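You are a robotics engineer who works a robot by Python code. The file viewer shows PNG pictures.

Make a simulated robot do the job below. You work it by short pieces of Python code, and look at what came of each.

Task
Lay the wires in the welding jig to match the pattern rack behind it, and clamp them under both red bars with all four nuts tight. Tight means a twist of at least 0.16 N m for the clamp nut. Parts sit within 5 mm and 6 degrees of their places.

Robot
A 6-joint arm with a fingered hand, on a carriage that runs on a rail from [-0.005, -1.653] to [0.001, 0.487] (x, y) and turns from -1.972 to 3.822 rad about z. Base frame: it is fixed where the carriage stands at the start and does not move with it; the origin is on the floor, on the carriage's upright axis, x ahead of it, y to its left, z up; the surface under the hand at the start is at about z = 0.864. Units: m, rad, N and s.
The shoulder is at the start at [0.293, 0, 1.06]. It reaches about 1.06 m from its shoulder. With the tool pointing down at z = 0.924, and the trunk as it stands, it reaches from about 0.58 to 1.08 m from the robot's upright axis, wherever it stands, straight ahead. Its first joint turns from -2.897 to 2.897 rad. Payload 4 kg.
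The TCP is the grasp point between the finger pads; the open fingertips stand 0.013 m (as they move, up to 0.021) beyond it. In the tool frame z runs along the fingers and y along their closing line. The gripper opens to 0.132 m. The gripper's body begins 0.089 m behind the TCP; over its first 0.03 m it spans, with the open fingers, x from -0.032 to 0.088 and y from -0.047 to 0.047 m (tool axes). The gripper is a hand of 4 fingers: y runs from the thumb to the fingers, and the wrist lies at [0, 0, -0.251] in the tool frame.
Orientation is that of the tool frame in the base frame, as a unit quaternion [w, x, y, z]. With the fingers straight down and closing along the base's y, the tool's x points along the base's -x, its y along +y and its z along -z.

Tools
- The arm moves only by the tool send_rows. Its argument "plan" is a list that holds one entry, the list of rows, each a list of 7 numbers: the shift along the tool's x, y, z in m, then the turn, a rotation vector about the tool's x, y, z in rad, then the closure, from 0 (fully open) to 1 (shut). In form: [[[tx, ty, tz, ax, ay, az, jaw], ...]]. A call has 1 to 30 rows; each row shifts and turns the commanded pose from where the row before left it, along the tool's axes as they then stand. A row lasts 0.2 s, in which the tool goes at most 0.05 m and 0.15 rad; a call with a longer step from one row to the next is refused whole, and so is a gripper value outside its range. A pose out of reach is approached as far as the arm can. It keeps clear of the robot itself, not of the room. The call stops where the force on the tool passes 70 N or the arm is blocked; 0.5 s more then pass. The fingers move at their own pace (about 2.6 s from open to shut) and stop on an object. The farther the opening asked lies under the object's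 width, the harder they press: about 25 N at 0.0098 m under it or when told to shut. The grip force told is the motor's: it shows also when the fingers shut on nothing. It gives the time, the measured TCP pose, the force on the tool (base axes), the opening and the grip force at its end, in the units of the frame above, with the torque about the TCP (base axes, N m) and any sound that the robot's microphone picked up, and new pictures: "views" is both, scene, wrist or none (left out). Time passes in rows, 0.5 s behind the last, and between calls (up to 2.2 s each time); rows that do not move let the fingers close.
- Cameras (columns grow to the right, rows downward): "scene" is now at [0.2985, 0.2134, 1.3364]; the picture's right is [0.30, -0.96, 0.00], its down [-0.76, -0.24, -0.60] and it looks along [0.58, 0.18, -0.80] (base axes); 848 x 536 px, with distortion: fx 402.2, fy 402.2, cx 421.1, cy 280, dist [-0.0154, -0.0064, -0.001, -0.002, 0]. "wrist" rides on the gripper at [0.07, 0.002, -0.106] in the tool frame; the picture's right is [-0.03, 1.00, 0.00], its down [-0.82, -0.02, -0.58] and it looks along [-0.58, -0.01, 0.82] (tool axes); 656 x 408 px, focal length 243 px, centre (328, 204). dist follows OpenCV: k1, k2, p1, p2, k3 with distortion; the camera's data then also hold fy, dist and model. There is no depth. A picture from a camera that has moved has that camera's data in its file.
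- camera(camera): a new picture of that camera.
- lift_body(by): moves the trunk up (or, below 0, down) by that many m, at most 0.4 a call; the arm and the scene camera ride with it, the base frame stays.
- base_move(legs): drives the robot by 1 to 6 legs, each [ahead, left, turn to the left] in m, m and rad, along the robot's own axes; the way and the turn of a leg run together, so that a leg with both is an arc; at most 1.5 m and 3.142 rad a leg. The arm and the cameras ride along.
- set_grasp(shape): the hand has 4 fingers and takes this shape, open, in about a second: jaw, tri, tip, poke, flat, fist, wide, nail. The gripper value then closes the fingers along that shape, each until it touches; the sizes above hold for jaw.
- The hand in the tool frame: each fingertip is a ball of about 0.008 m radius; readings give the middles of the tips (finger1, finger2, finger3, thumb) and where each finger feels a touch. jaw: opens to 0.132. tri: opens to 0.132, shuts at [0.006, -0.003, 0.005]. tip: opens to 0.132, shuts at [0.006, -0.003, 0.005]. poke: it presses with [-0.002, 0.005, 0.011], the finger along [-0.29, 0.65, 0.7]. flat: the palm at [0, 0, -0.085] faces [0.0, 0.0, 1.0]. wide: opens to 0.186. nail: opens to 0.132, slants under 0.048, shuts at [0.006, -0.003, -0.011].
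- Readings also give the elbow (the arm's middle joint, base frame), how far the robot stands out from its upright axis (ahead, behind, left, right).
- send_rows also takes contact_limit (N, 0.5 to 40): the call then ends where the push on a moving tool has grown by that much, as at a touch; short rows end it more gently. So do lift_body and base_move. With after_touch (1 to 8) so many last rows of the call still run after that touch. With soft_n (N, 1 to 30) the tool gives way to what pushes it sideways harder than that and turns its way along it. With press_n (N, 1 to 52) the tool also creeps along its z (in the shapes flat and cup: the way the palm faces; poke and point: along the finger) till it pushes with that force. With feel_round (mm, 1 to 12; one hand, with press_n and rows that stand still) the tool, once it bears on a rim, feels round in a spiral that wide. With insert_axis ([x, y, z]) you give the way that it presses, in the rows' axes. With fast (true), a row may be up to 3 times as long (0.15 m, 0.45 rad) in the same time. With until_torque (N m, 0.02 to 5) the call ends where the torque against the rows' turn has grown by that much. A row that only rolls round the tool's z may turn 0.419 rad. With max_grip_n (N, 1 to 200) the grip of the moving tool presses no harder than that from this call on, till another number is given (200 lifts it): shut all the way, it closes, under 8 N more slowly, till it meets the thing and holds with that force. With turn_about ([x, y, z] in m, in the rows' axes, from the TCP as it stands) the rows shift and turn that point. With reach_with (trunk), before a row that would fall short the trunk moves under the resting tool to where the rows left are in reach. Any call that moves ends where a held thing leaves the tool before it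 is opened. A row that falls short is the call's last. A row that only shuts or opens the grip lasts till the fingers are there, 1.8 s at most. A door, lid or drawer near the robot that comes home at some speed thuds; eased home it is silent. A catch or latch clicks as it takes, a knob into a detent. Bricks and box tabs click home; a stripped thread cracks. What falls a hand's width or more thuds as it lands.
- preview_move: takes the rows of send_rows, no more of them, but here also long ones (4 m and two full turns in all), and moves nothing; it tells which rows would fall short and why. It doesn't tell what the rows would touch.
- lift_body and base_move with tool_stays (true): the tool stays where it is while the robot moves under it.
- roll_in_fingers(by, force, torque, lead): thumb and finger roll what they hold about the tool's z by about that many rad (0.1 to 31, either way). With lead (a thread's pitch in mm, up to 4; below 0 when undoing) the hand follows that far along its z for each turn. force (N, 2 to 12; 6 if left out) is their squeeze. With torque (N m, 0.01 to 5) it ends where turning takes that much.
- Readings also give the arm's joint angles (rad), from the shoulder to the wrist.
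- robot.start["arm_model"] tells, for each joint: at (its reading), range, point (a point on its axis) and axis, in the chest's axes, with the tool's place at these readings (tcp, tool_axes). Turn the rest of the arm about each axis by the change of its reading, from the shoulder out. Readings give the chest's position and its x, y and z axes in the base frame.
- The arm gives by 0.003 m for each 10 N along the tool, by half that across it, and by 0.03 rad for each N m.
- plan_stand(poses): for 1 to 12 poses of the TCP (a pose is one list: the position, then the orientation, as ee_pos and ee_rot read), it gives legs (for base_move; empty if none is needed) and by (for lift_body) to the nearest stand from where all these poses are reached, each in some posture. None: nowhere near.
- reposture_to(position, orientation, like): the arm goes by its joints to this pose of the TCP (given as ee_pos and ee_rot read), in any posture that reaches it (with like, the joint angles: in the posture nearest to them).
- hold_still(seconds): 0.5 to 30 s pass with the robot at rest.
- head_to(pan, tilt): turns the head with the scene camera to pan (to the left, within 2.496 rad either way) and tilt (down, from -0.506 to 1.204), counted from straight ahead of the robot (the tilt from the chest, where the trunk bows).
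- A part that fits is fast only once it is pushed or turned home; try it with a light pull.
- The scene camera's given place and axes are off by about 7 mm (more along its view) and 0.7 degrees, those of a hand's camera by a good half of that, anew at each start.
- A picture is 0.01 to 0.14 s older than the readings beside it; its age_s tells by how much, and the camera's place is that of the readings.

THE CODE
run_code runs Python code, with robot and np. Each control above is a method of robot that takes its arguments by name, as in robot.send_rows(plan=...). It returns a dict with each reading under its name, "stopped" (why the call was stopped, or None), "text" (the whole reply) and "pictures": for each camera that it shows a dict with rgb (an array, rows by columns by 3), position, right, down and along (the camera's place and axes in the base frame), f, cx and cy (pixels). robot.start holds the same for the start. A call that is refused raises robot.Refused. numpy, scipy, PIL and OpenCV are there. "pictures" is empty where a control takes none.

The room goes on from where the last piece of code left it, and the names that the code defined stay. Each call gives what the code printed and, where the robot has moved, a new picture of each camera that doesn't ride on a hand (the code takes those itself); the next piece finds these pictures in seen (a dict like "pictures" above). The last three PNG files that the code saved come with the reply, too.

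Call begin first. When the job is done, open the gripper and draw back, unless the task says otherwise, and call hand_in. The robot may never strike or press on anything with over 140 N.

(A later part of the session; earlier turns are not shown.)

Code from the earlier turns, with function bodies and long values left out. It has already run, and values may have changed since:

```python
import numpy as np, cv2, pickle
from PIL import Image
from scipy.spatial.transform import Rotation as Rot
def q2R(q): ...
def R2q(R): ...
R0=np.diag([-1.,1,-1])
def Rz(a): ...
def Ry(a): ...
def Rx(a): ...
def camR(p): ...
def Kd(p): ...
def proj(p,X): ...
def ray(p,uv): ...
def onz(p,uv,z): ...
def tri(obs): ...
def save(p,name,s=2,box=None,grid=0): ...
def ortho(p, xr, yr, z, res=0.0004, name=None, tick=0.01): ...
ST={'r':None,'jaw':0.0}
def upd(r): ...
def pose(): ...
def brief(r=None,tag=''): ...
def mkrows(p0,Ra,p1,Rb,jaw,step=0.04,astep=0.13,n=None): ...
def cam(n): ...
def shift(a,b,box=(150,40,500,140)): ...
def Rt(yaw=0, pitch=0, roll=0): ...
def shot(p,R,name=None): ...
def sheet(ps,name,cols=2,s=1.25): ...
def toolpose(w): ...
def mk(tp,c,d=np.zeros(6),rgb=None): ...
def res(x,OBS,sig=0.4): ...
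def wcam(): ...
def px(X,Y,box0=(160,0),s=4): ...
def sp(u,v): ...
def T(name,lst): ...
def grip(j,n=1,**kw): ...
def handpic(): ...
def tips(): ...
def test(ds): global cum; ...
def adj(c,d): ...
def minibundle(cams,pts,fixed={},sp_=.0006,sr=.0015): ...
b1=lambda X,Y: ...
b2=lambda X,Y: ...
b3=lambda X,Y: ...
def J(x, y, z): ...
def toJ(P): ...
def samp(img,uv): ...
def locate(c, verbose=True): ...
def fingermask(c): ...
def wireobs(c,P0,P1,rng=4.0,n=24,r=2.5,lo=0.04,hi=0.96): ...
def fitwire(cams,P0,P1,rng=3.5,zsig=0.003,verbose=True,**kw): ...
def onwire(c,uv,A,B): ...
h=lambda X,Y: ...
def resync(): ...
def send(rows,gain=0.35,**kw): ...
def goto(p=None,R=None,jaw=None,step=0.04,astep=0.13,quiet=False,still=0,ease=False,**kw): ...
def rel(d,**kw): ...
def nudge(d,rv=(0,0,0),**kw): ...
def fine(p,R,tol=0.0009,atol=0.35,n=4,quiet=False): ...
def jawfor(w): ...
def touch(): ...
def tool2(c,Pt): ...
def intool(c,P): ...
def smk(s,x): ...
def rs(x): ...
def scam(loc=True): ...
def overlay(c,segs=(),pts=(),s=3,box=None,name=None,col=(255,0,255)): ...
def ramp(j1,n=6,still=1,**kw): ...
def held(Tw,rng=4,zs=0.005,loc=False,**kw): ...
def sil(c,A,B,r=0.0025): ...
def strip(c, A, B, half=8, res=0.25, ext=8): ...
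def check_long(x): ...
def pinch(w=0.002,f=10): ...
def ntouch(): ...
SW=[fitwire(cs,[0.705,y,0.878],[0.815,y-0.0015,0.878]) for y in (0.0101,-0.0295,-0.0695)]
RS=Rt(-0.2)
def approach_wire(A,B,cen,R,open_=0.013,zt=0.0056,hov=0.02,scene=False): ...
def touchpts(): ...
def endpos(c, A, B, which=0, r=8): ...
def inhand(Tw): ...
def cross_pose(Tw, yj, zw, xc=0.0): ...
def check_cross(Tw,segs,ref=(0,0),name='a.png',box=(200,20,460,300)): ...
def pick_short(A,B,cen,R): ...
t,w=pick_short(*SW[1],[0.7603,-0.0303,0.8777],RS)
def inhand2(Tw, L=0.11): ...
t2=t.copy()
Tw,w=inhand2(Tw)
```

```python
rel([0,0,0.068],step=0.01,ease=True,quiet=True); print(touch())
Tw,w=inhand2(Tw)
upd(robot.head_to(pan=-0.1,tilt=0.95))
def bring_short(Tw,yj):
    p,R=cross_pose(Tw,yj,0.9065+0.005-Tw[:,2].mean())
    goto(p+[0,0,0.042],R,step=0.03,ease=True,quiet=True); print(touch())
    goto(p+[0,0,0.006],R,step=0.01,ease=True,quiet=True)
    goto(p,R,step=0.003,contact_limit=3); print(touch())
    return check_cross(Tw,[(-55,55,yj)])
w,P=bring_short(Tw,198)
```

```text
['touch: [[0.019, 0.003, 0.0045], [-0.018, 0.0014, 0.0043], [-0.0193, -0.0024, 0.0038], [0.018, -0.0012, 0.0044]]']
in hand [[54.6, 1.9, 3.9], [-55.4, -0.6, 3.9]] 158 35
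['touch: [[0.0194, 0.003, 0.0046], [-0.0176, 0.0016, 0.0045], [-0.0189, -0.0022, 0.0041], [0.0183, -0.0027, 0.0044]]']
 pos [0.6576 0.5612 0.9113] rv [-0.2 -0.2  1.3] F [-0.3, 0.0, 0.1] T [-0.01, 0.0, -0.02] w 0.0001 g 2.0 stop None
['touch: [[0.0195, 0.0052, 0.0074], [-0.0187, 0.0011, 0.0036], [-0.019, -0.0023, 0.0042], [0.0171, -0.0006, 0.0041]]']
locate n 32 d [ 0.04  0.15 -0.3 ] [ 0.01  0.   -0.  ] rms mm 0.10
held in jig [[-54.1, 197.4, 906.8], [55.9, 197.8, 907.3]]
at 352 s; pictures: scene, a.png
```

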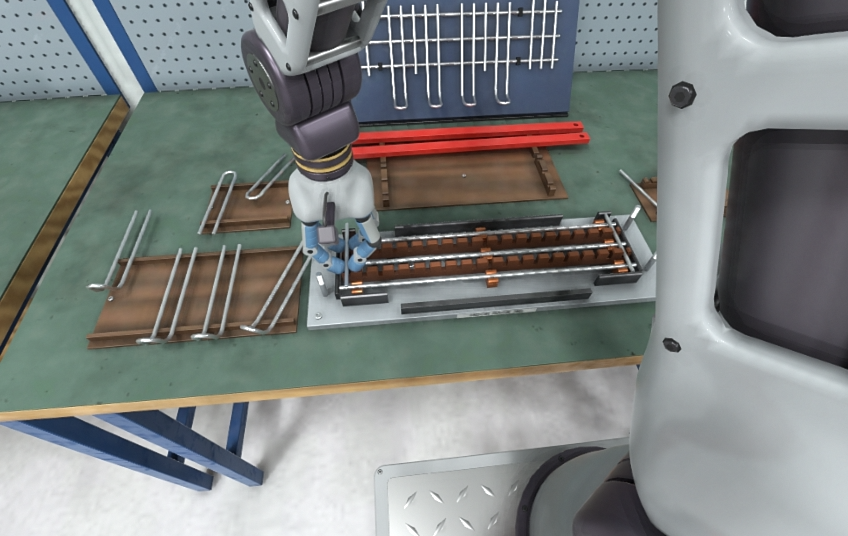

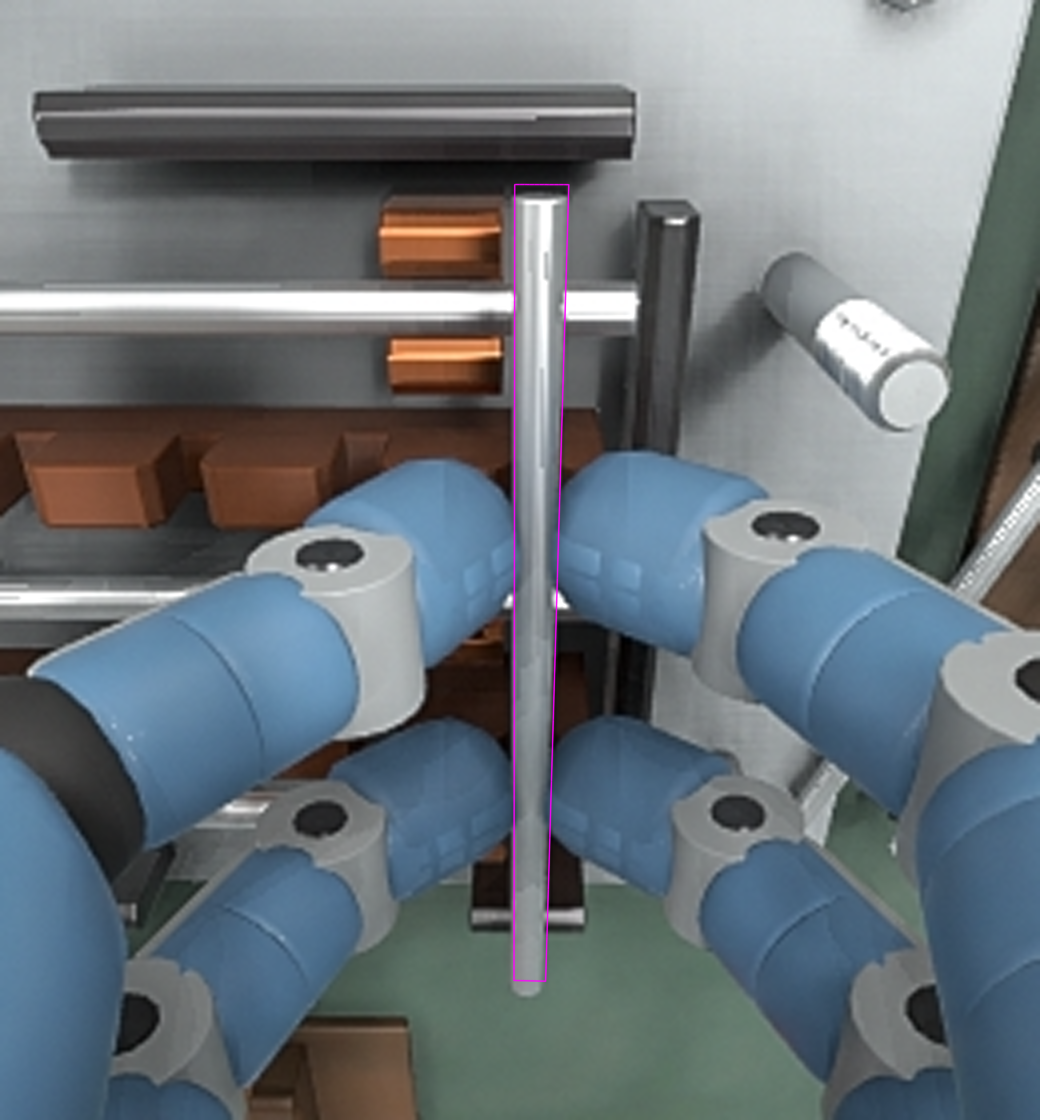

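```python
def release_check(segs,xj=20,yj=0,op=0.012,name='a.png',box=(200,10,460,220),s=4):
    grip(jawfor(op),2); print(tips(),touch())
    rel([0,0,0.03],quiet=True)
    goto(J(xj,yj,0.96),None,jaw=0.5,still=3,quiet=True)
    w=locate(wcam()); ss=[]
    for (x0,x1,y) in segs: ss+=sil(w,J(x0,y,.889),J(x1,y,.889))
    overlay(w,ss,[],s,box,name); return w
w=release_check([(-55,55,198)],20,198)
upd(robot.head_to(pan=-0.45,tilt=0.9))
goto([0.80,0.01,0.97],Rt(0),jaw=0.2,quiet=True,still=1); U1=wcam()
goto([0.80,0.03,0.97],Rt(-90),quiet=True,still=1); U2=wcam()
goto([0.78,-0.04,0.97],Rt(-60),quiet=True,still=1); U3=wcam()
goto([0.80,0.03,0.97],Rt(50),quiet=True,still=1); U4=wcam()
sheet([U1,U2,U3,U4],'b.png')
```

```text
gapA 13.3 gapB 11.3 midA 0.0 midB 0.1 z [5.8 5.8 5.  3.7] []
locate n 121 d [-0.45 -0.45  0.39] [ 0.02 -0.01 -0.01] rms mm 0.14
at 368 s; pictures: scene, a.png, b.png
```

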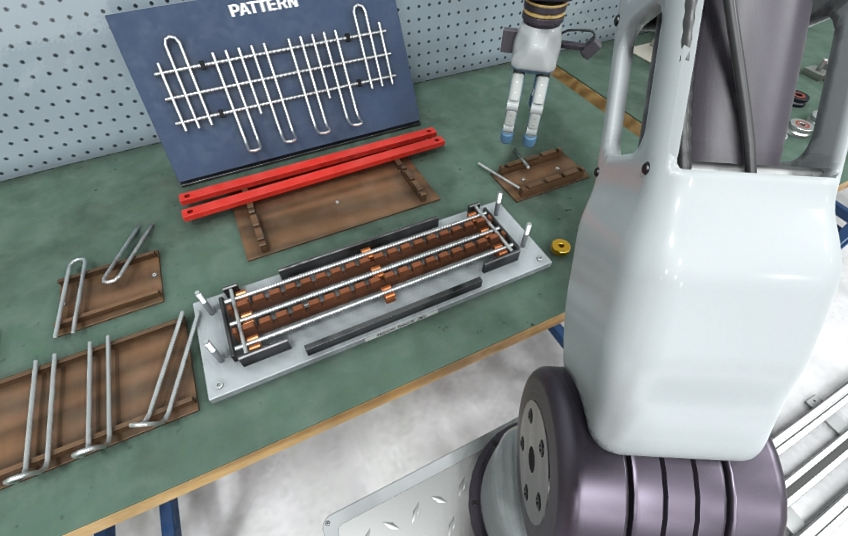

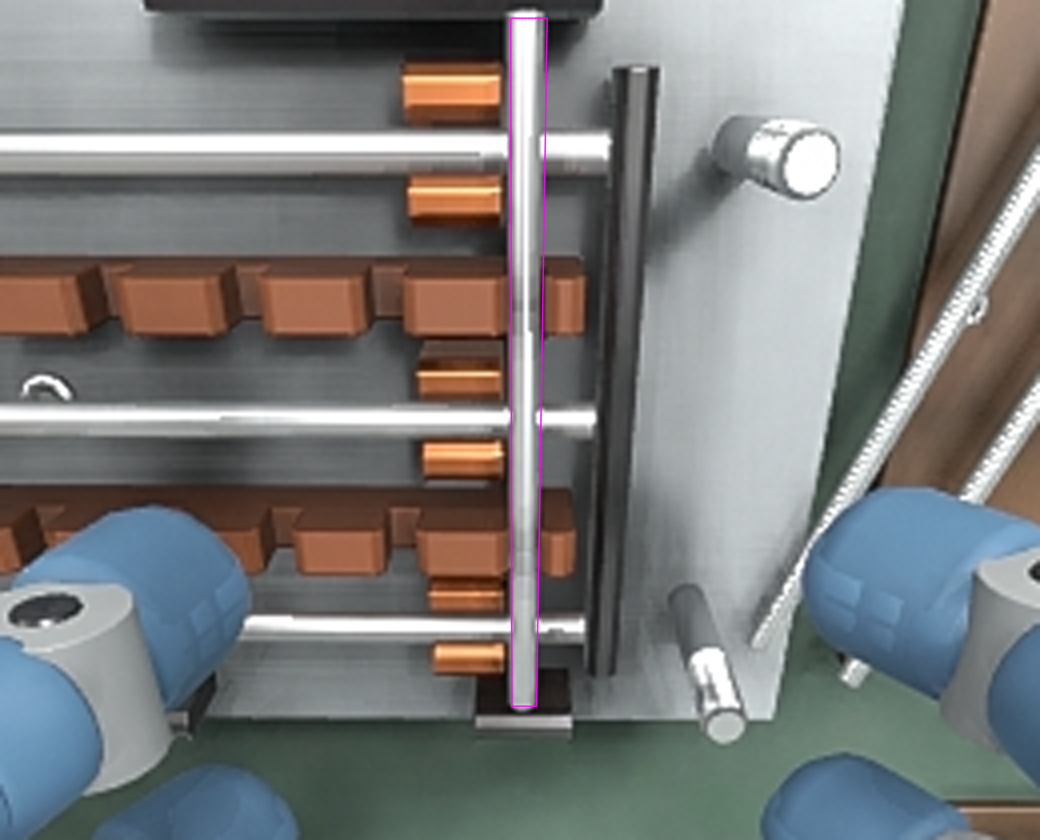

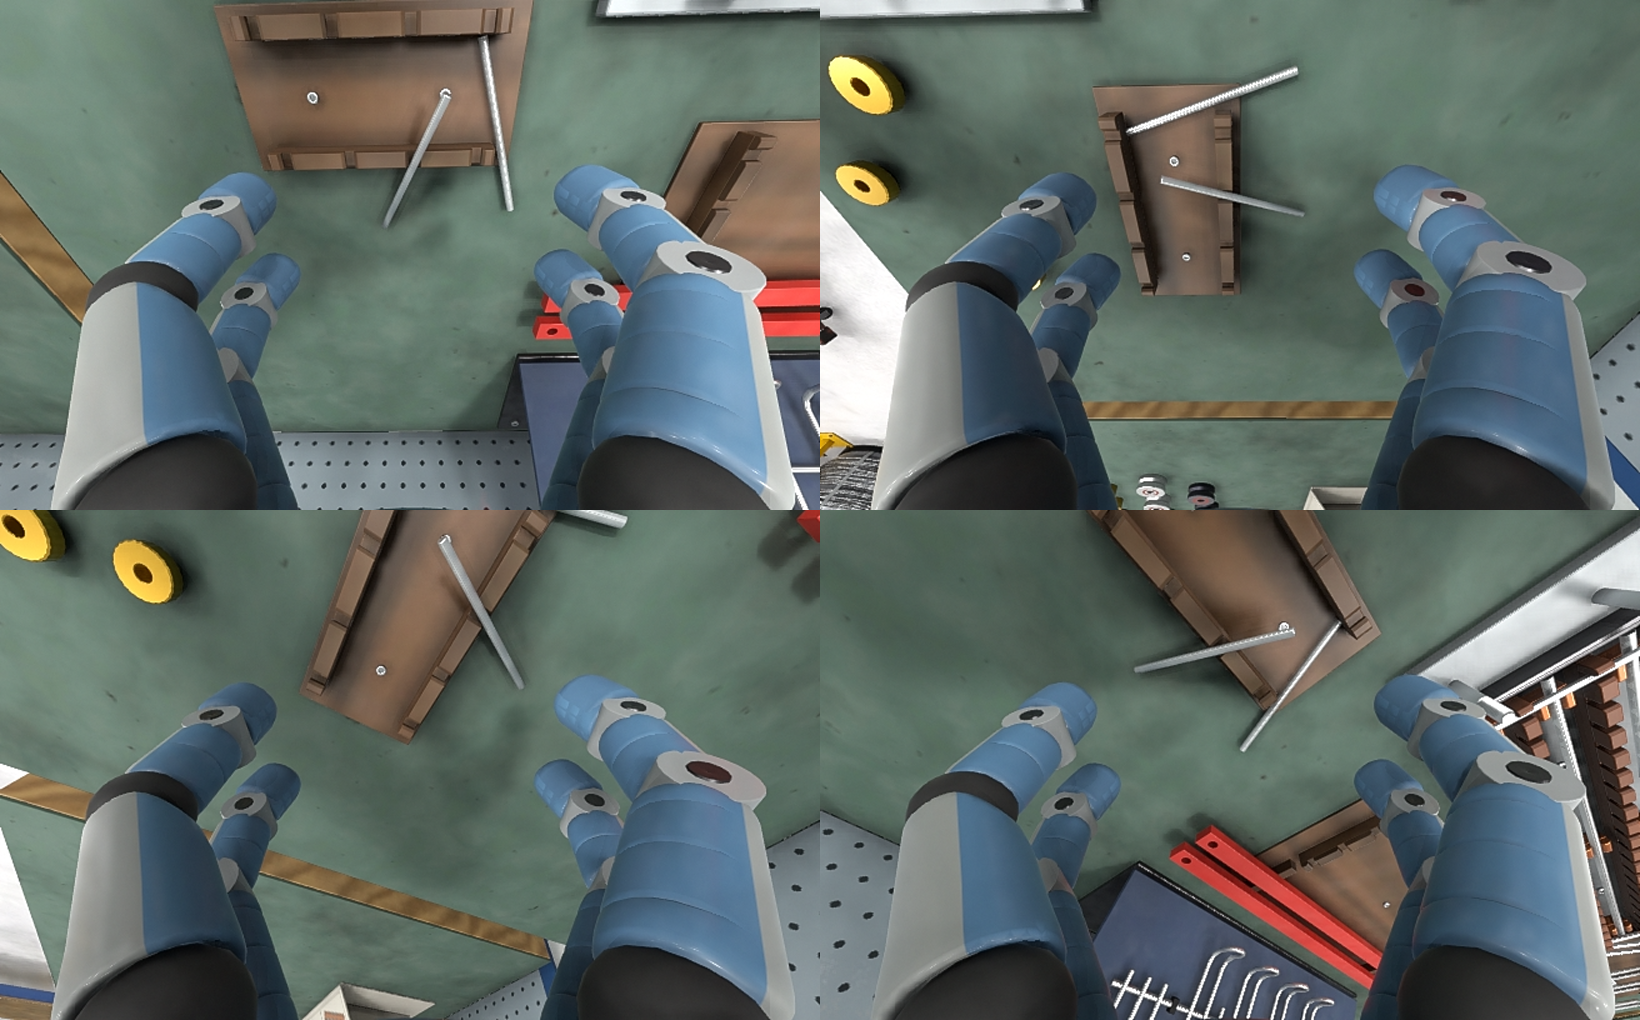

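```python
cs=[U1,U2,U3,U4]
Up,e=tri([(c,sp(*u)) for c,u in zip(cs,[(446,95),(1162,180),(445,540),(1293,632)])]); print(Up,e)
Lo,e=tri([(c,sp(*u)) for c,u in zip(cs,[(386,226),(1304,214),(520,687),(1136,669)])]); print(Lo,e,np.linalg.norm(Up-Lo))
Up,Lo=fitwire(cs,Up,Lo)
for x in (0.778,0.79,0.80,0.812): print(x,Up+(Lo-Up)*(x-Up[0])/(Lo[0]-Up[0]))
print('rail top',tri([(U1,sp(488,150)),(U2,sp(1232,121))]))
def Rwire(A,B):
    # tool x from far end B to near end A, tool y level
    x=(A-B)/np.linalg.norm(A-B); y=np.cross(x,[0,0,1]); y/=np.linalg.norm(y); z=np.cross(x,y)
    if z[2]>0: y,z=-y,-z
    return np.c_[x,y,z]
Rp=Rwire(np.array([0,0,np.tan(np.radians(19))]),np.array([1.,0,0])); print(Rp)
cen=np.array([0.7955,0.0085,0.8835])
goto(cen-Rp[:,2]*0.06,Rp,jaw=jawfor(0.030),ease=True,still=2)
goto(cen-Rp[:,2]*0.022,Rp,ease=True); fine(cen-Rp[:,2]*0.022,Rp)
w=wcam(); overlay(w,sil(w,Up,Lo),[],3,(200,30,460,300),'a.png'); print(np.round(intool(w,[Up,Lo])*1e3,1))
```

```text
[0.7575 0.0279 0.8957] [[0.5, 1.1], [-0.3, -0.5], [-1.7, 1.3], [0.1, 0.5]]
[ 0.8523 -0.014   0.8616] [[-1.8, 0.3], [-1.2, -1.0], [0.8, -0.1], [0.1, 1.0]] 0.10914871976110843
wire [0.7574 0.0277 0.8955] [ 0.8525 -0.0144  0.8625] n [24, 24, 24, 24] res 0.26
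0.778 [0.778  0.0186 0.8884]
0.79 [0.79   0.0133 0.8842]
0.8 [0.8    0.0089 0.8807]
0.812 [0.812  0.0035 0.8766]
rail top (array([0.7966, 0.0565, 0.8691]), [[-3.3, 4.6], [-4.7, -3.3]])
[[-0.9455  0.     -0.3256]
 [ 0.      1.      0.    ]
 [ 0.3256 -0.     -0.9455]]
 pos [0.8144 0.0075 0.9403] rv [ 0.  19.2  0.1] F [0.1, 0.0, 0.2] T [-0.03, -0.01, 0.0] w 0.0298 g 0.1 stop None
 pos [0.8039 0.0101 0.9034] rv [ 0.  19.2  0.1] F [0.1, 0.6, 0.3] T [-0.03, 0.0, 0.01] w 0.0298 g 0.0 stop None
fine2 pos [0.802  0.0089 0.9045] rv [-0.1 18.8  0.1] F [0.4, 0.8, 1.4] T [-0.05, -0.01, -0.01] w 0.0298 g 0.1 stop None
[[ 39.2  19.1  23. ]
 [-61.4 -23.3  23.7]]
at 373 s; pictures: scene, a.png
```

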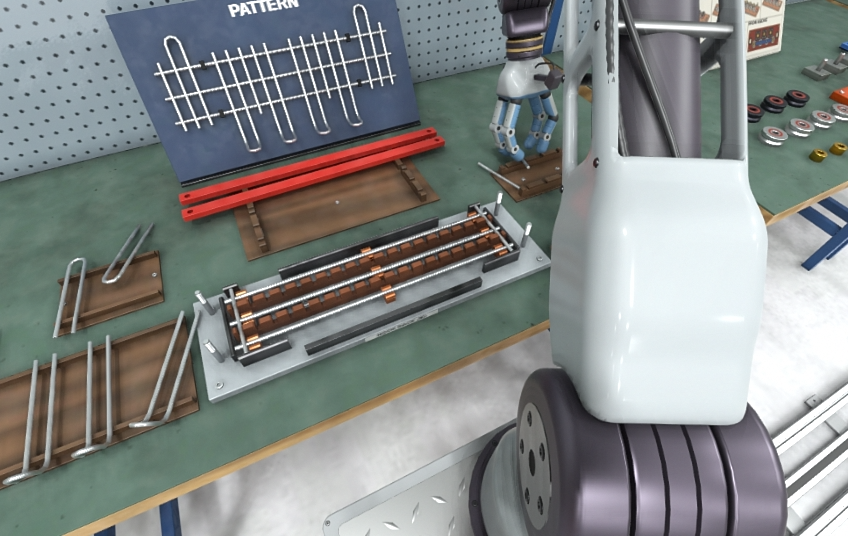

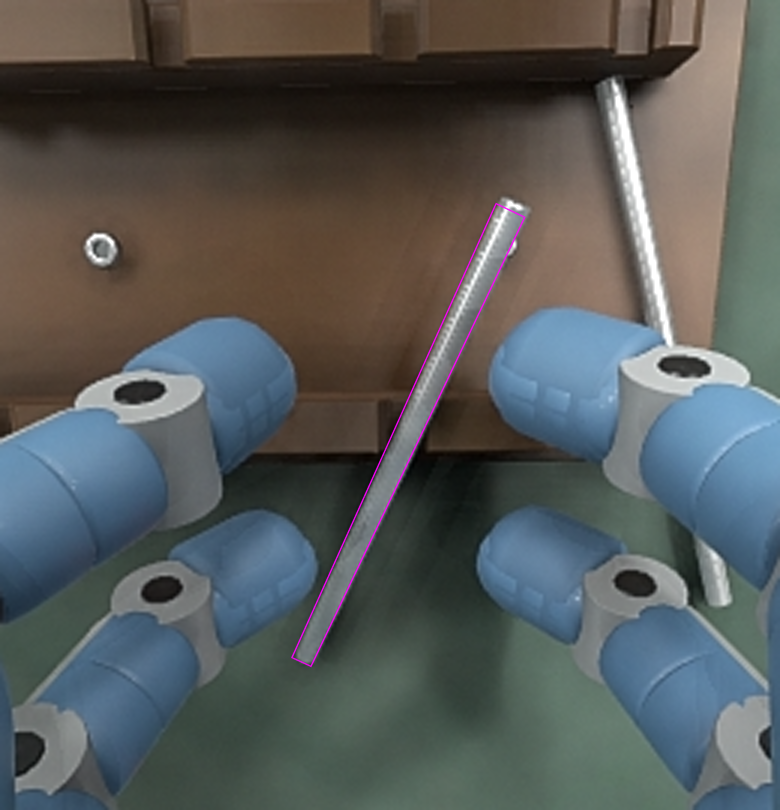

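```python
cen=np.array([0.7962,0.0096,0.8858])
goto(cen,Rp,step=0.004,contact_limit=3); fine(cen,Rp); print(touch())
ims=[]
for wd in (0.022,0.015,0.0095):
    grip(jawfor(wd),1,max_grip_n=2); w=wcam(); ims.append(save(w,None,2.2,(220,40,450,300))); print(tips(),touch())
Image.fromarray(np.hstack(ims)).save('a.png')
```

```text
pos [0.796  0.0122 0.8868] rv [-0.1 18.8  0.1] F [0.4, 0.4, 0.0] T [0.02, -0.03, 0.04] w 0.0298 g 0.1 stop None
fine3 pos [0.7961 0.008  0.8856] rv [ 0.1 18.9 -0.6] F [1.4, -0.7, -0.3] T [0.01, -0.06, -0.01] w 0.0298 g 0.1 stop None
[]
gapA 22.8 gapB 20.4 midA -0.6 midB -0.5 z [4.9 4.  5.2 5.4] []
gapA 14.6 gapB 13.6 midA 0.7 midB 0.3 z [5.5 4.4 5.2 4.1] []
gapA 10.4 gapB 10.1 midA -0.1 midB 0.1 z [5.5 6.4 5.1 6.2] []
at 380 s; pictures: scene, a.png
```

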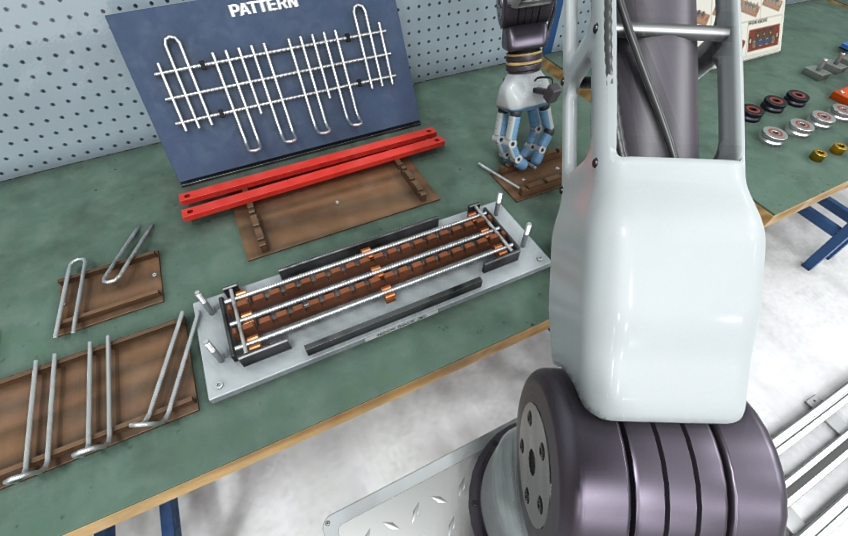

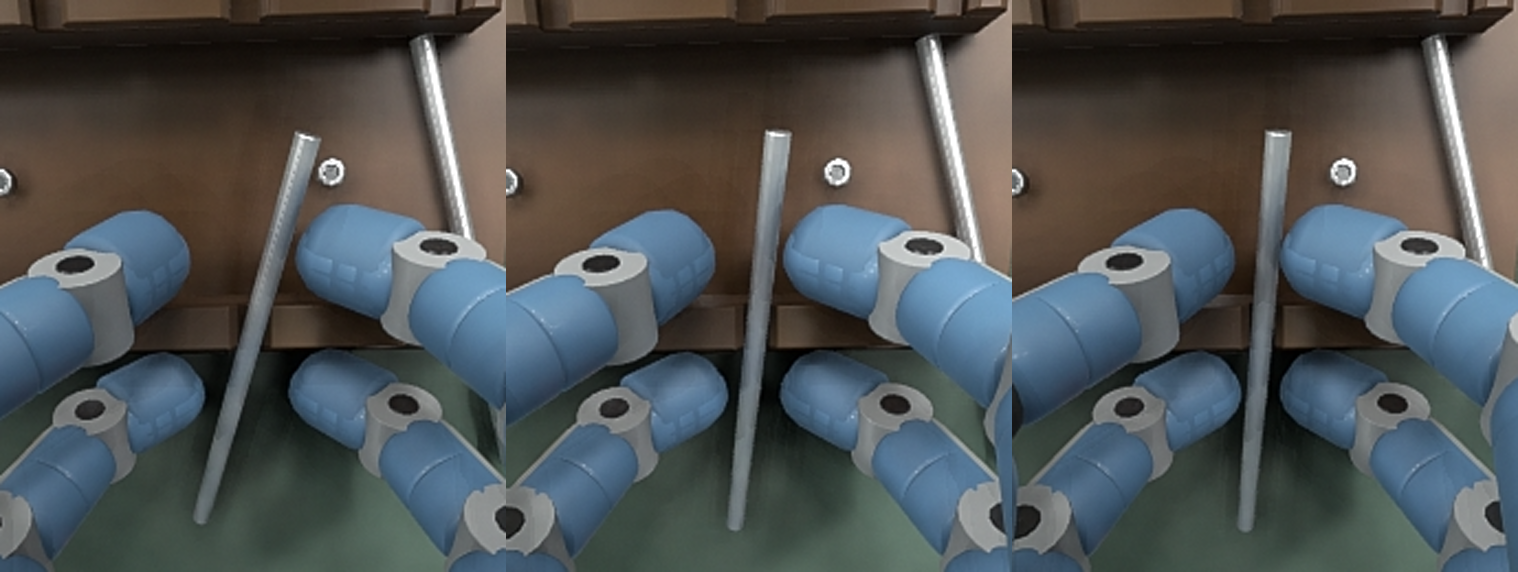

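```python
f=lambda X,Y:(220+(X-1012+.5)/2.2-.5,40+(Y+.5)/2.2-.5)
Lo=onz(w,f(1246,529),0.8627)[0]
Pn=np.array([0.80,0,0.878]); sl=(Pn[2]-Lo[2])/(Lo[0]-0.80)
v=ray(w,f(1278,132))[0]; o=w['position']; t_=(Lo[2]+sl*(Lo[0]-o[0])-o[2])/(v[2]+sl*v[0]); Up=o+v*t_
print(Lo,Up,np.linalg.norm(Up-Lo),np.degrees(np.arctan(sl)))
Up,Lo=fitwire([w],Up,Lo,zsig=0.0001); print(np.round(intool(w,[Up,Lo])*1e3,1))
Rp=Rwire(Up,Lo); m=Up+(Lo-Up)*(0.7945-Up[0])/(Lo[0]-Up[0]); tgt=m-Rp[:,2]*0.0048; print(tgt,pose()[0],np.degrees(Rot.from_matrix(Rp@R0.T).as_rotvec()))
goto(tgt,Rp,step=0.002,astep=0.02); fine(tgt,Rp,tol=0.0007,n=5)
w=wcam(); a,b=fitwire([w],Up,Lo,zsig=0.0001); t=intool(w,[a,b]); print(np.round(t*1e3,1),touch())
overlay(w,sil(w,a,b),[],3,(200,30,460,300),'a.png')
```

```text
[0.8586 0.0039 0.8627] [0.7533 0.0139 0.8902] 0.10930929549587191 14.62447494169192
wire [0.7533 0.014  0.8902] [0.8586 0.0035 0.8627] n [16] res 0.09
[[ 42.4   5.    9.2]
 [-66.2  -4.7   1.4]]
[0.7957 0.0098 0.8841] [0.7964 0.008  0.8856] [ 0.7238 14.5498 -5.6649]
 pos [0.7962 0.0099 0.8831] rv [ 0.7 14.6 -5.7] F [-0.4, -0.3, -0.2] T [0.01, -0.01, 0.0] w 0.0084 g 0.1 stop None
fine1 pos [0.7964 0.0103 0.8842] rv [ 0.7 14.6 -5.7] F [0.1, 0.0, 0.6] T [-0.01, 0.02, 0.0] w 0.0084 g 0.2 stop None
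wire [0.7533 0.0136 0.8902] [0.8588 0.0055 0.8627] n [16] res 0.02
[[ 42.9  -1.2   4.9]
 [-66.4   1.3   4.8]] []
at 382 s; pictures: scene, a.png
```

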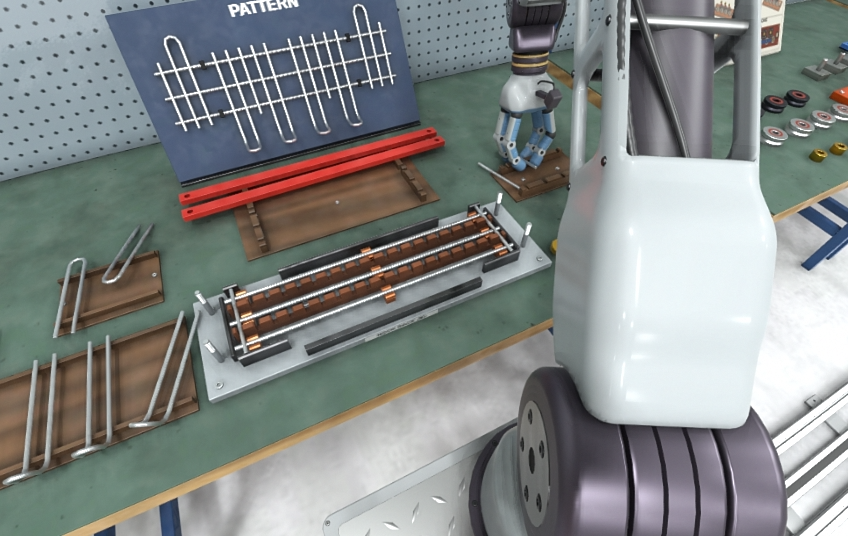

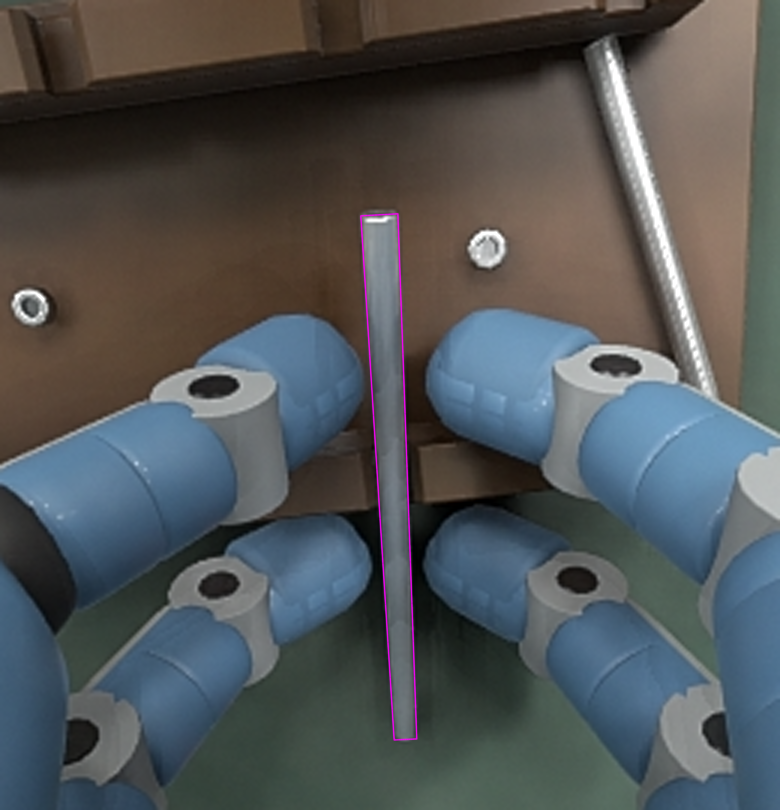

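```python
grip(jawfor(0.0045),2,max_grip_n=2); print(tips(),touch(),ST['r']['grasp_force'])
grip(1.0,3,max_grip_n=2); brief(); print(tips(),touch())
if ntouch()==4:
    rel([0,0,0.008],step=0.003); print(touch())
w=wcam(); save(w,'a.png',3,(200,30,460,300))
```

```text
gapA 2.9 gapB 3.0 midA 0.6 midB -0.5 z [3.7 4.8 4.5 5.2] ['touch: [[0.0184, 0.003, 0.0036], [-0.0178, 0.0016, 0.0055], [-0.0186, -0.0028, 0.0054], [0.0177, -0.0018, 0.0039]]'] 1.6
 pos [0.7964 0.0102 0.8841] rv [ 0.7 14.6 -5.7] F [-0.5, -0.1, -0.9] T [-0.04, 0.02, -0.02] w 0.0054 g 2.3 stop None
gapA 2.9 gapB 3.0 midA 0.6 midB -0.5 z [5.8 4.8 4.5 5.2] ['touch: [[0.019, 0.0031, 0.0058], [-0.0181, 0.0016, 0.0045], [-0.0185, -0.0034, 0.0049], [0.0177, -0.002, 0.0056]]']
 pos [0.7961 0.0097 0.8926] rv [ 0.6 14.6 -5.7] F [0.1, 0.4, 0.6] T [-0.02, 0.03, 0.0] w 0.0053 g 1.5 stop None
['touch: [[0.0184, 0.0036, 0.0039], [-0.0177, 0.002, 0.0048], [-0.0189, -0.003, 0.0042], [0.0187, -0.0024, 0.0047]]']
at 385 s; pictures: scene, a.png
```

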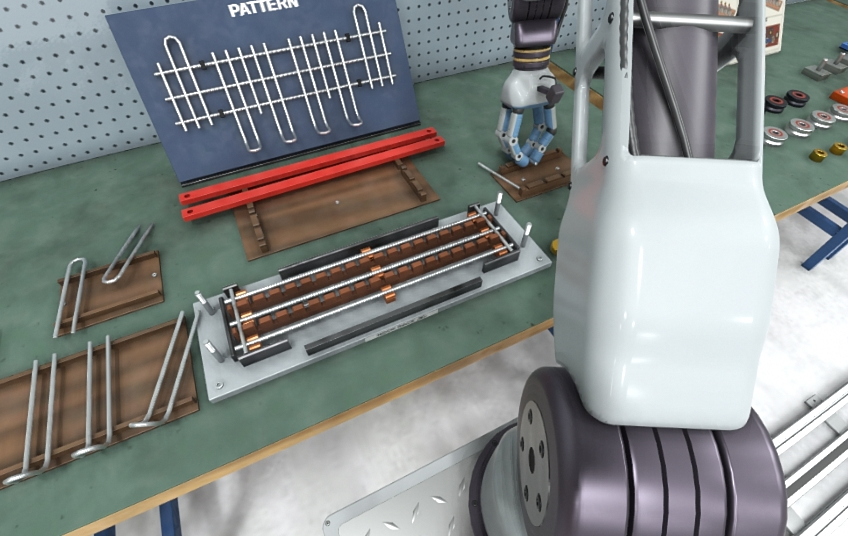

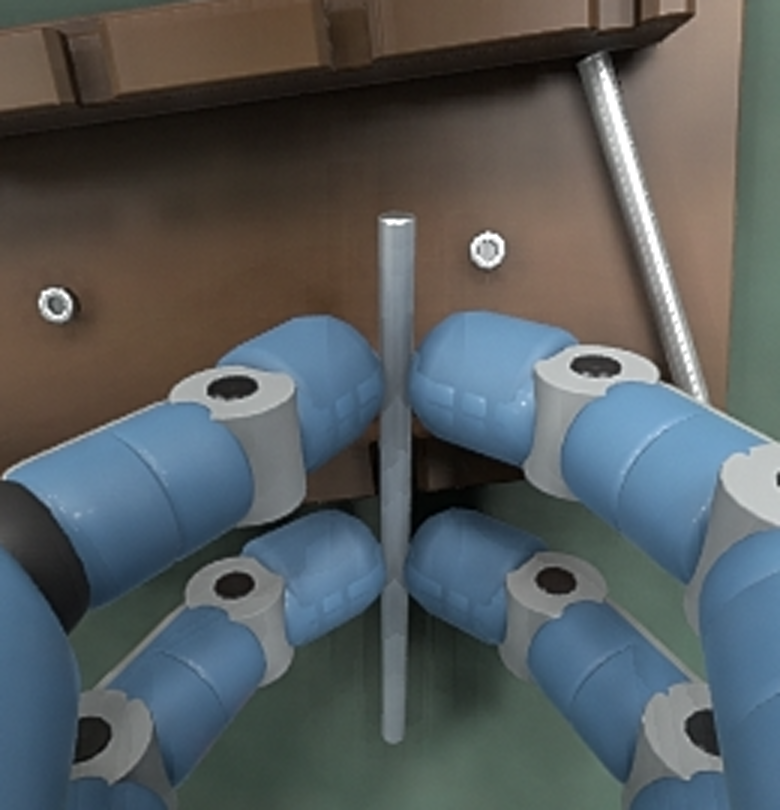

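```python
rel([0,0,0.06],step=0.01,ease=True,quiet=True)
goto([0.77,0.10,0.955],Rt(0),ease=True,step=0.025,astep=0.06); print(touch())
Tw,w=inhand2(np.array([[0.043,0.001,0.0047],[-0.067,-0.001,0.0047]]))
upd(robot.head_to(pan=-0.25,tilt=0.95))
w,P=bring_short(Tw,-66)
```

```text
pos [0.7715 0.1018 0.9554] rv [0.2 0.1 0.1] F [0.8, 0.5, -0.5] T [0.02, 0.0, -0.02] w 0.0047 g 1.9 stop None
['touch: [[0.0189, 0.0026, 0.0043], [-0.0181, 0.0024, 0.0055], [-0.0188, -0.003, 0.006], [0.0179, -0.0027, 0.0052]]']
in hand [[41.0, 1.4, 10.0], [-69.0, -1.0, 10.0]] 104 29
['touch: [[0.0195, 0.0035, 0.0039], [-0.0174, 0.0016, 0.0051], [-0.0193, -0.0032, 0.0049], [0.0175, -0.0028, 0.0052]]']
 pos [0.6436 0.2974 0.9112] rv [-0.1  0.   1. ] F [0.0, -0.4, -0.1] T [-0.03, -0.02, 0.05] w 0.0041 g 1.9 stop None
['touch: [[0.0194, 0.0033, 0.0049], [-0.0185, 0.0028, 0.0054], [-0.0191, -0.0027, 0.0055], [0.0177, -0.0022, 0.005]]']
locate n 43 d [-0.93  0.43  0.05] [-0.01  0.    0.04] rms mm 0.21
held in jig [[-54.2, -67.1, 901.5], [55.8, -67.2, 901.5]]
at 395 s; pictures: scene, a.png
```

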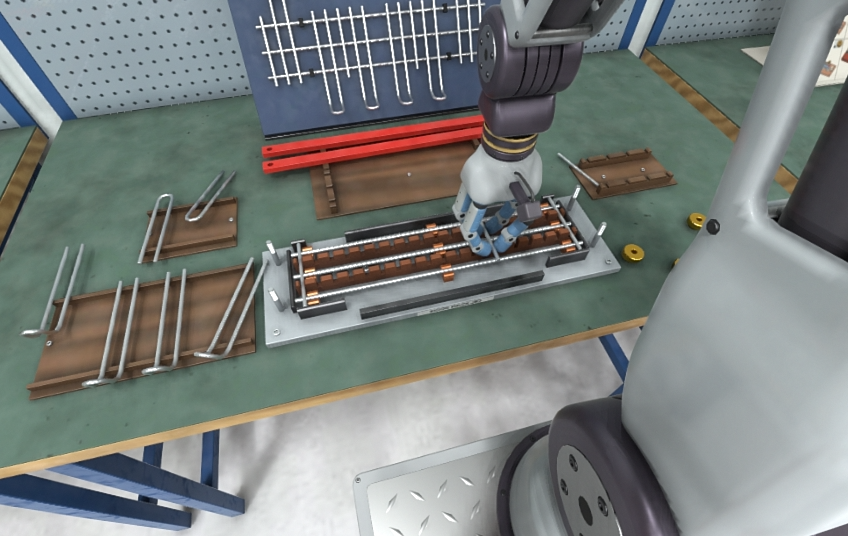

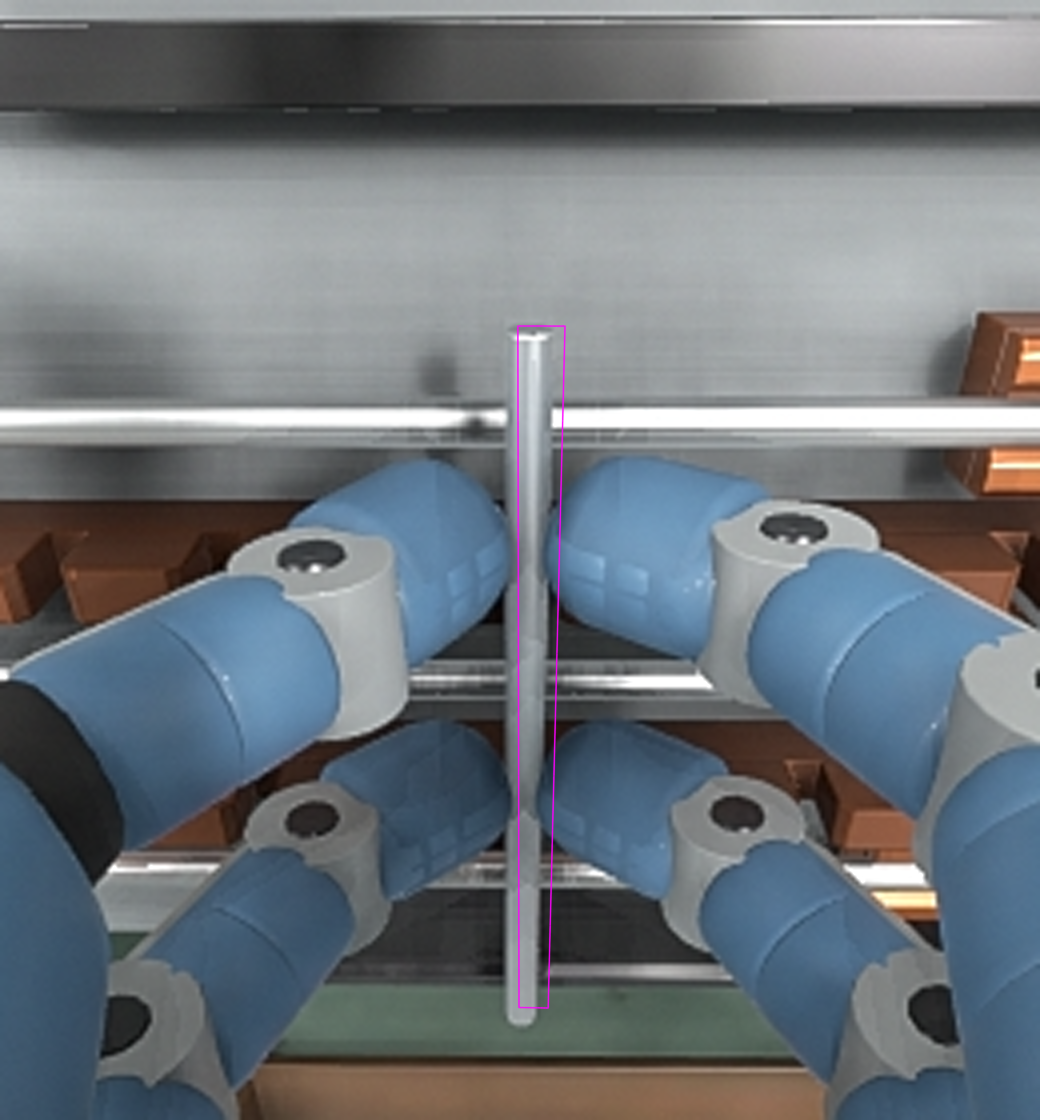

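```python
def servo_cross(Tw,tgt,tol=(1.0,0.7),n=6):
    # tgt: jig x,y (mm) of the two points of Tw
    tgt=np.array(tgt,float)
    for i in range(n):
        w=locate(wcam(),verbose=False); P=toJ(tool2(w,Tw)); e=tgt-P[:,:2]; m=e.mean(0)
        d0=P[1,:2]-P[0,:2]; d1=tgt[1]-tgt[0]; ang=np.arctan2(np.cross(d0,d1),d0@d1)
        print('err',np.round(e,1).tolist(),'z',np.round(P[:,2],1))
        if abs(m[0])<tol[0] and np.abs(e[:,1]).max()<tol[1]+0.3 and abs(m[1])<tol[1]: return True
        p=w['tp'][0]; c=tool2(w,Tw).mean(0); 
        nudge(np.r_[m*1e-3,0]*0.85+(Rz(ang)@(p-c)-(p-c)),(0,0,ang),quiet=True)
    return False
Tw,w=inhand(np.array([[0.0423,0.0014,0.005],[-0.0677,-0.001,0.005]]))
ok=servo_cross(Tw,[(-55,-66),(55,-66)])
w,P=check_cross(Tw,[(-55,55,-66)],name='b.png'); print(touch())
if ok: w=release_check([(-55,55,-66)],20,-66)
```

```text
in hand [[42.2, 1.3, 5.2], [-67.8, -2.0, 5.2]] step 105
err [[0.4, 1.2], [0.4, 2.1]] z [906.3 906.3]
err [[1.1, 0.3], [1.1, 0.2]] z [906.2 906.4]
err [[-0.0, -0.5], [-0.1, -0.6]] z [907.3 907.3]
locate n 41 d [-0.29 -0.97  0.37] [-0.01 -0.   -0.04] rms mm 0.19
held in jig [[-55.0, -65.5, 907.3], [55.1, -65.4, 907.3]]
['touch: [[0.0187, 0.0028, 0.0048], [-0.0178, 0.0013, 0.0052], [-0.0185, -0.0028, 0.0055], [0.0181, -0.0022, 0.005]]']
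gapA 12.5 gapB 11.9 midA 0.3 midB 0.4 z [4.5 5.1 5.6 5. ] []
locate n 199 d [ 0.26 -0.62 -0.35] [-0.03 -0.01 -0.01] rms mm 0.13
at 400 s; pictures: scene, b.png, a.png
```

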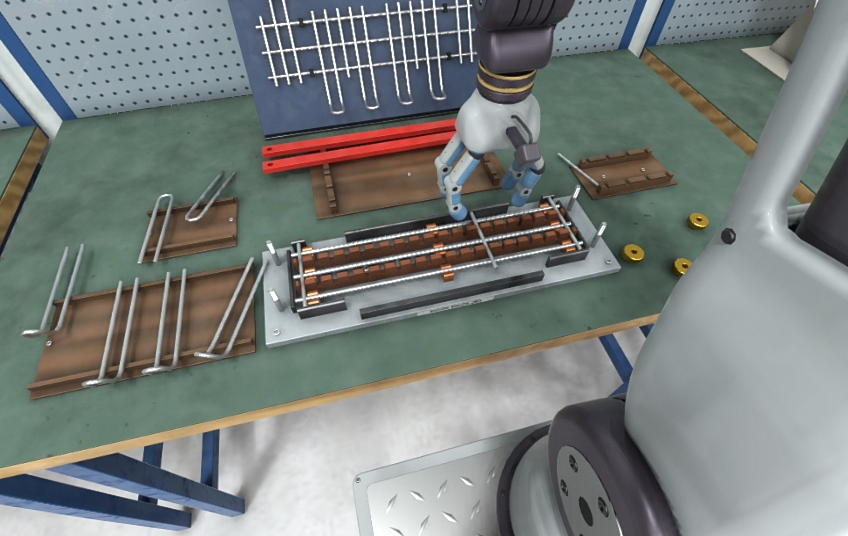

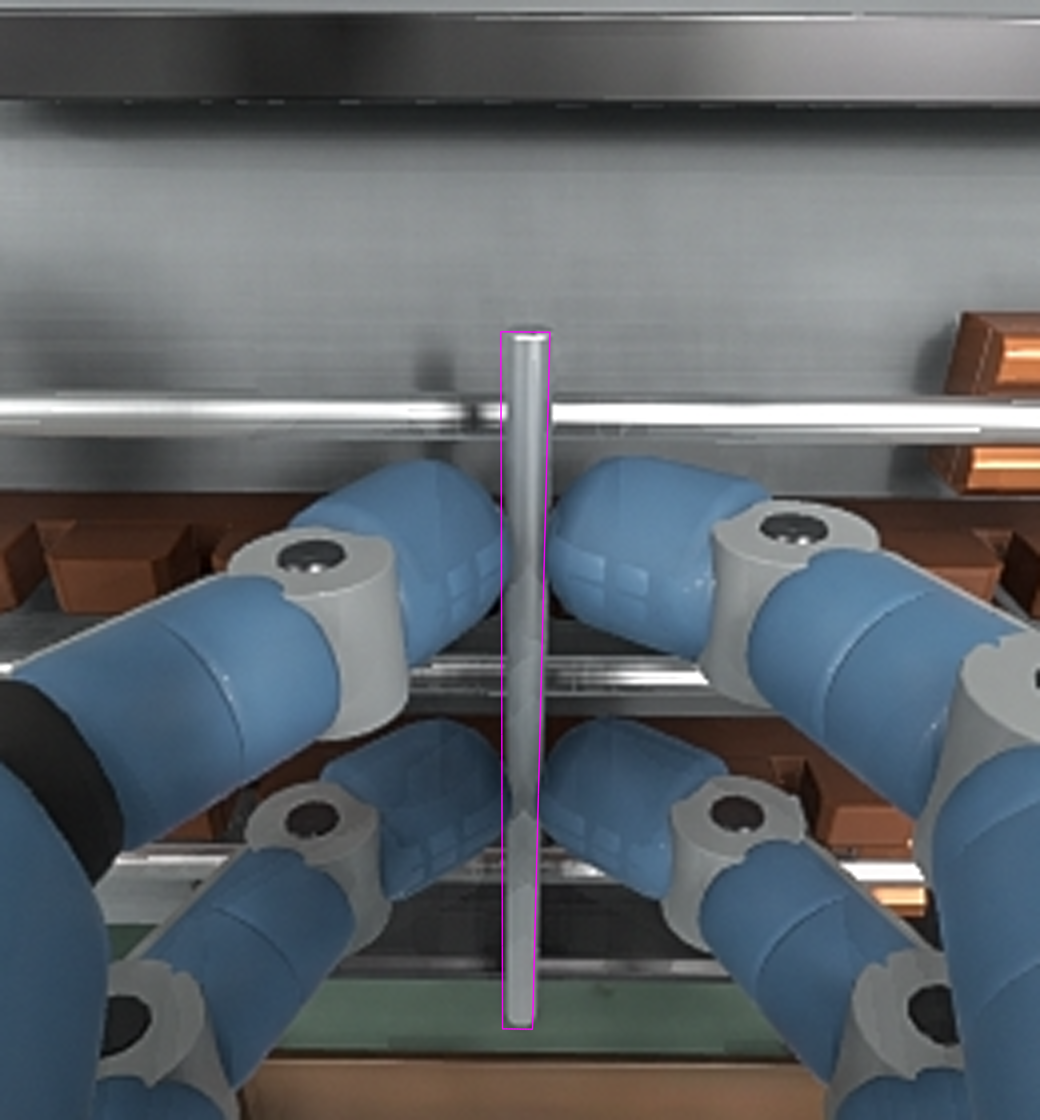

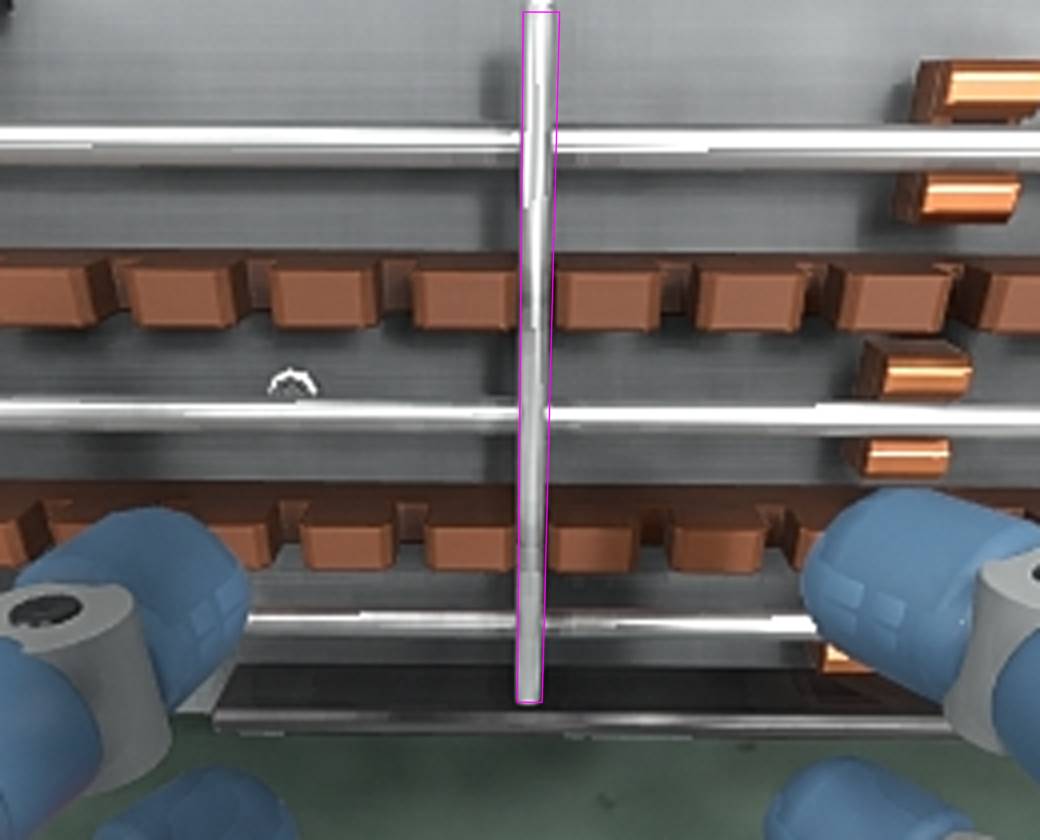

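```python
upd(robot.head_to(pan=-0.45,tilt=0.9))
goto([0.65,0.10,0.99],Rt(0),quiet=True,jaw=0)
goto([0.655,0.02,0.95],Rt(0),quiet=True)
upd(robot.set_grasp(shape='nail')); ST['jaw']=0
grip(jawfor(0.016),3,max_grip_n=5); grip(jawfor(0.016),1); print(tips())
goto([0.66,0.015,0.875],Rt(0),ease=True)
r=goto([0.66,0.015,0.852],Rt(0),step=0.001,contact_limit=2); print(touch(),tips())
r=grip(ST['jaw'],4,press_n=3); brief(); print(touch(),tips(),r.get('mean force'))
w=wcam(); save(w,'a.png',3,(130,60,530,320))
Sx=scam(); uv=proj(Sx,pose()[0])[0]; save(Sx,'b.png',8,(uv[0]-60,uv[1]-70,uv[0]+60,uv[1]+20))
rel([0,0,0.05])
```

```text
gapA 15.3 gapB 16.5 midA -0.8 midB 0.0 z [-11.5 -10.6 -10.5 -10.8]
 pos [0.6635 0.0154 0.873 ] rv [-0.1  0.1  0.1] F [0.8, 0.0, -0.9] T [0.01, 0.01, -0.03] w 0.0155 g 0.1 stop None
 pos [0.6575 0.0148 0.8581] rv [-0.1  0.1  0.1] F [-0.6, 0.3, 1.1] T [-0.01, -0.01, -0.01] w 0.0161 g 0.1 stop stopped in row 20: the force on the tool changed by as much as was asked; the commanded pose now lies on the row's line, as far along as the tool got
['touch: [-, [-0.0181, 0.0158, -0.0036], -, -]'] gapA 15.9 gapB 16.5 midA -0.5 midB 0.0 z [-10.8 -10.6 -10.5 -10.8]
 pos [0.6575 0.0148 0.8578] rv [-0.1  0.   0.2] F [-0.2, 1.1, 2.5] T [0.05, -0.02, 0.0] w 0.0163 g 0.1 stop None
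['touch: [[0.018, 0.0161, -0.0029], [-0.0184, 0.0158, -0.0035], [-0.018, -0.0158, -0.0023], [0.0183, -0.016, -0.0028]]'] gapA 15.9 gapB 16.5 midA -0.5 midB 0.0 z [-10.8 -10.6 -10.5 -10.8] [-0.16, 0.21, 2.41]
 pos [0.6577 0.0145 0.9057] rv [-0.2  0.   0.1] F [-0.7, -0.2, -0.4] T [-0.03, 0.01, 0.01] w 0.0163 g 0.1 stop None
at 415 s; pictures: scene, a.png, b.png
```

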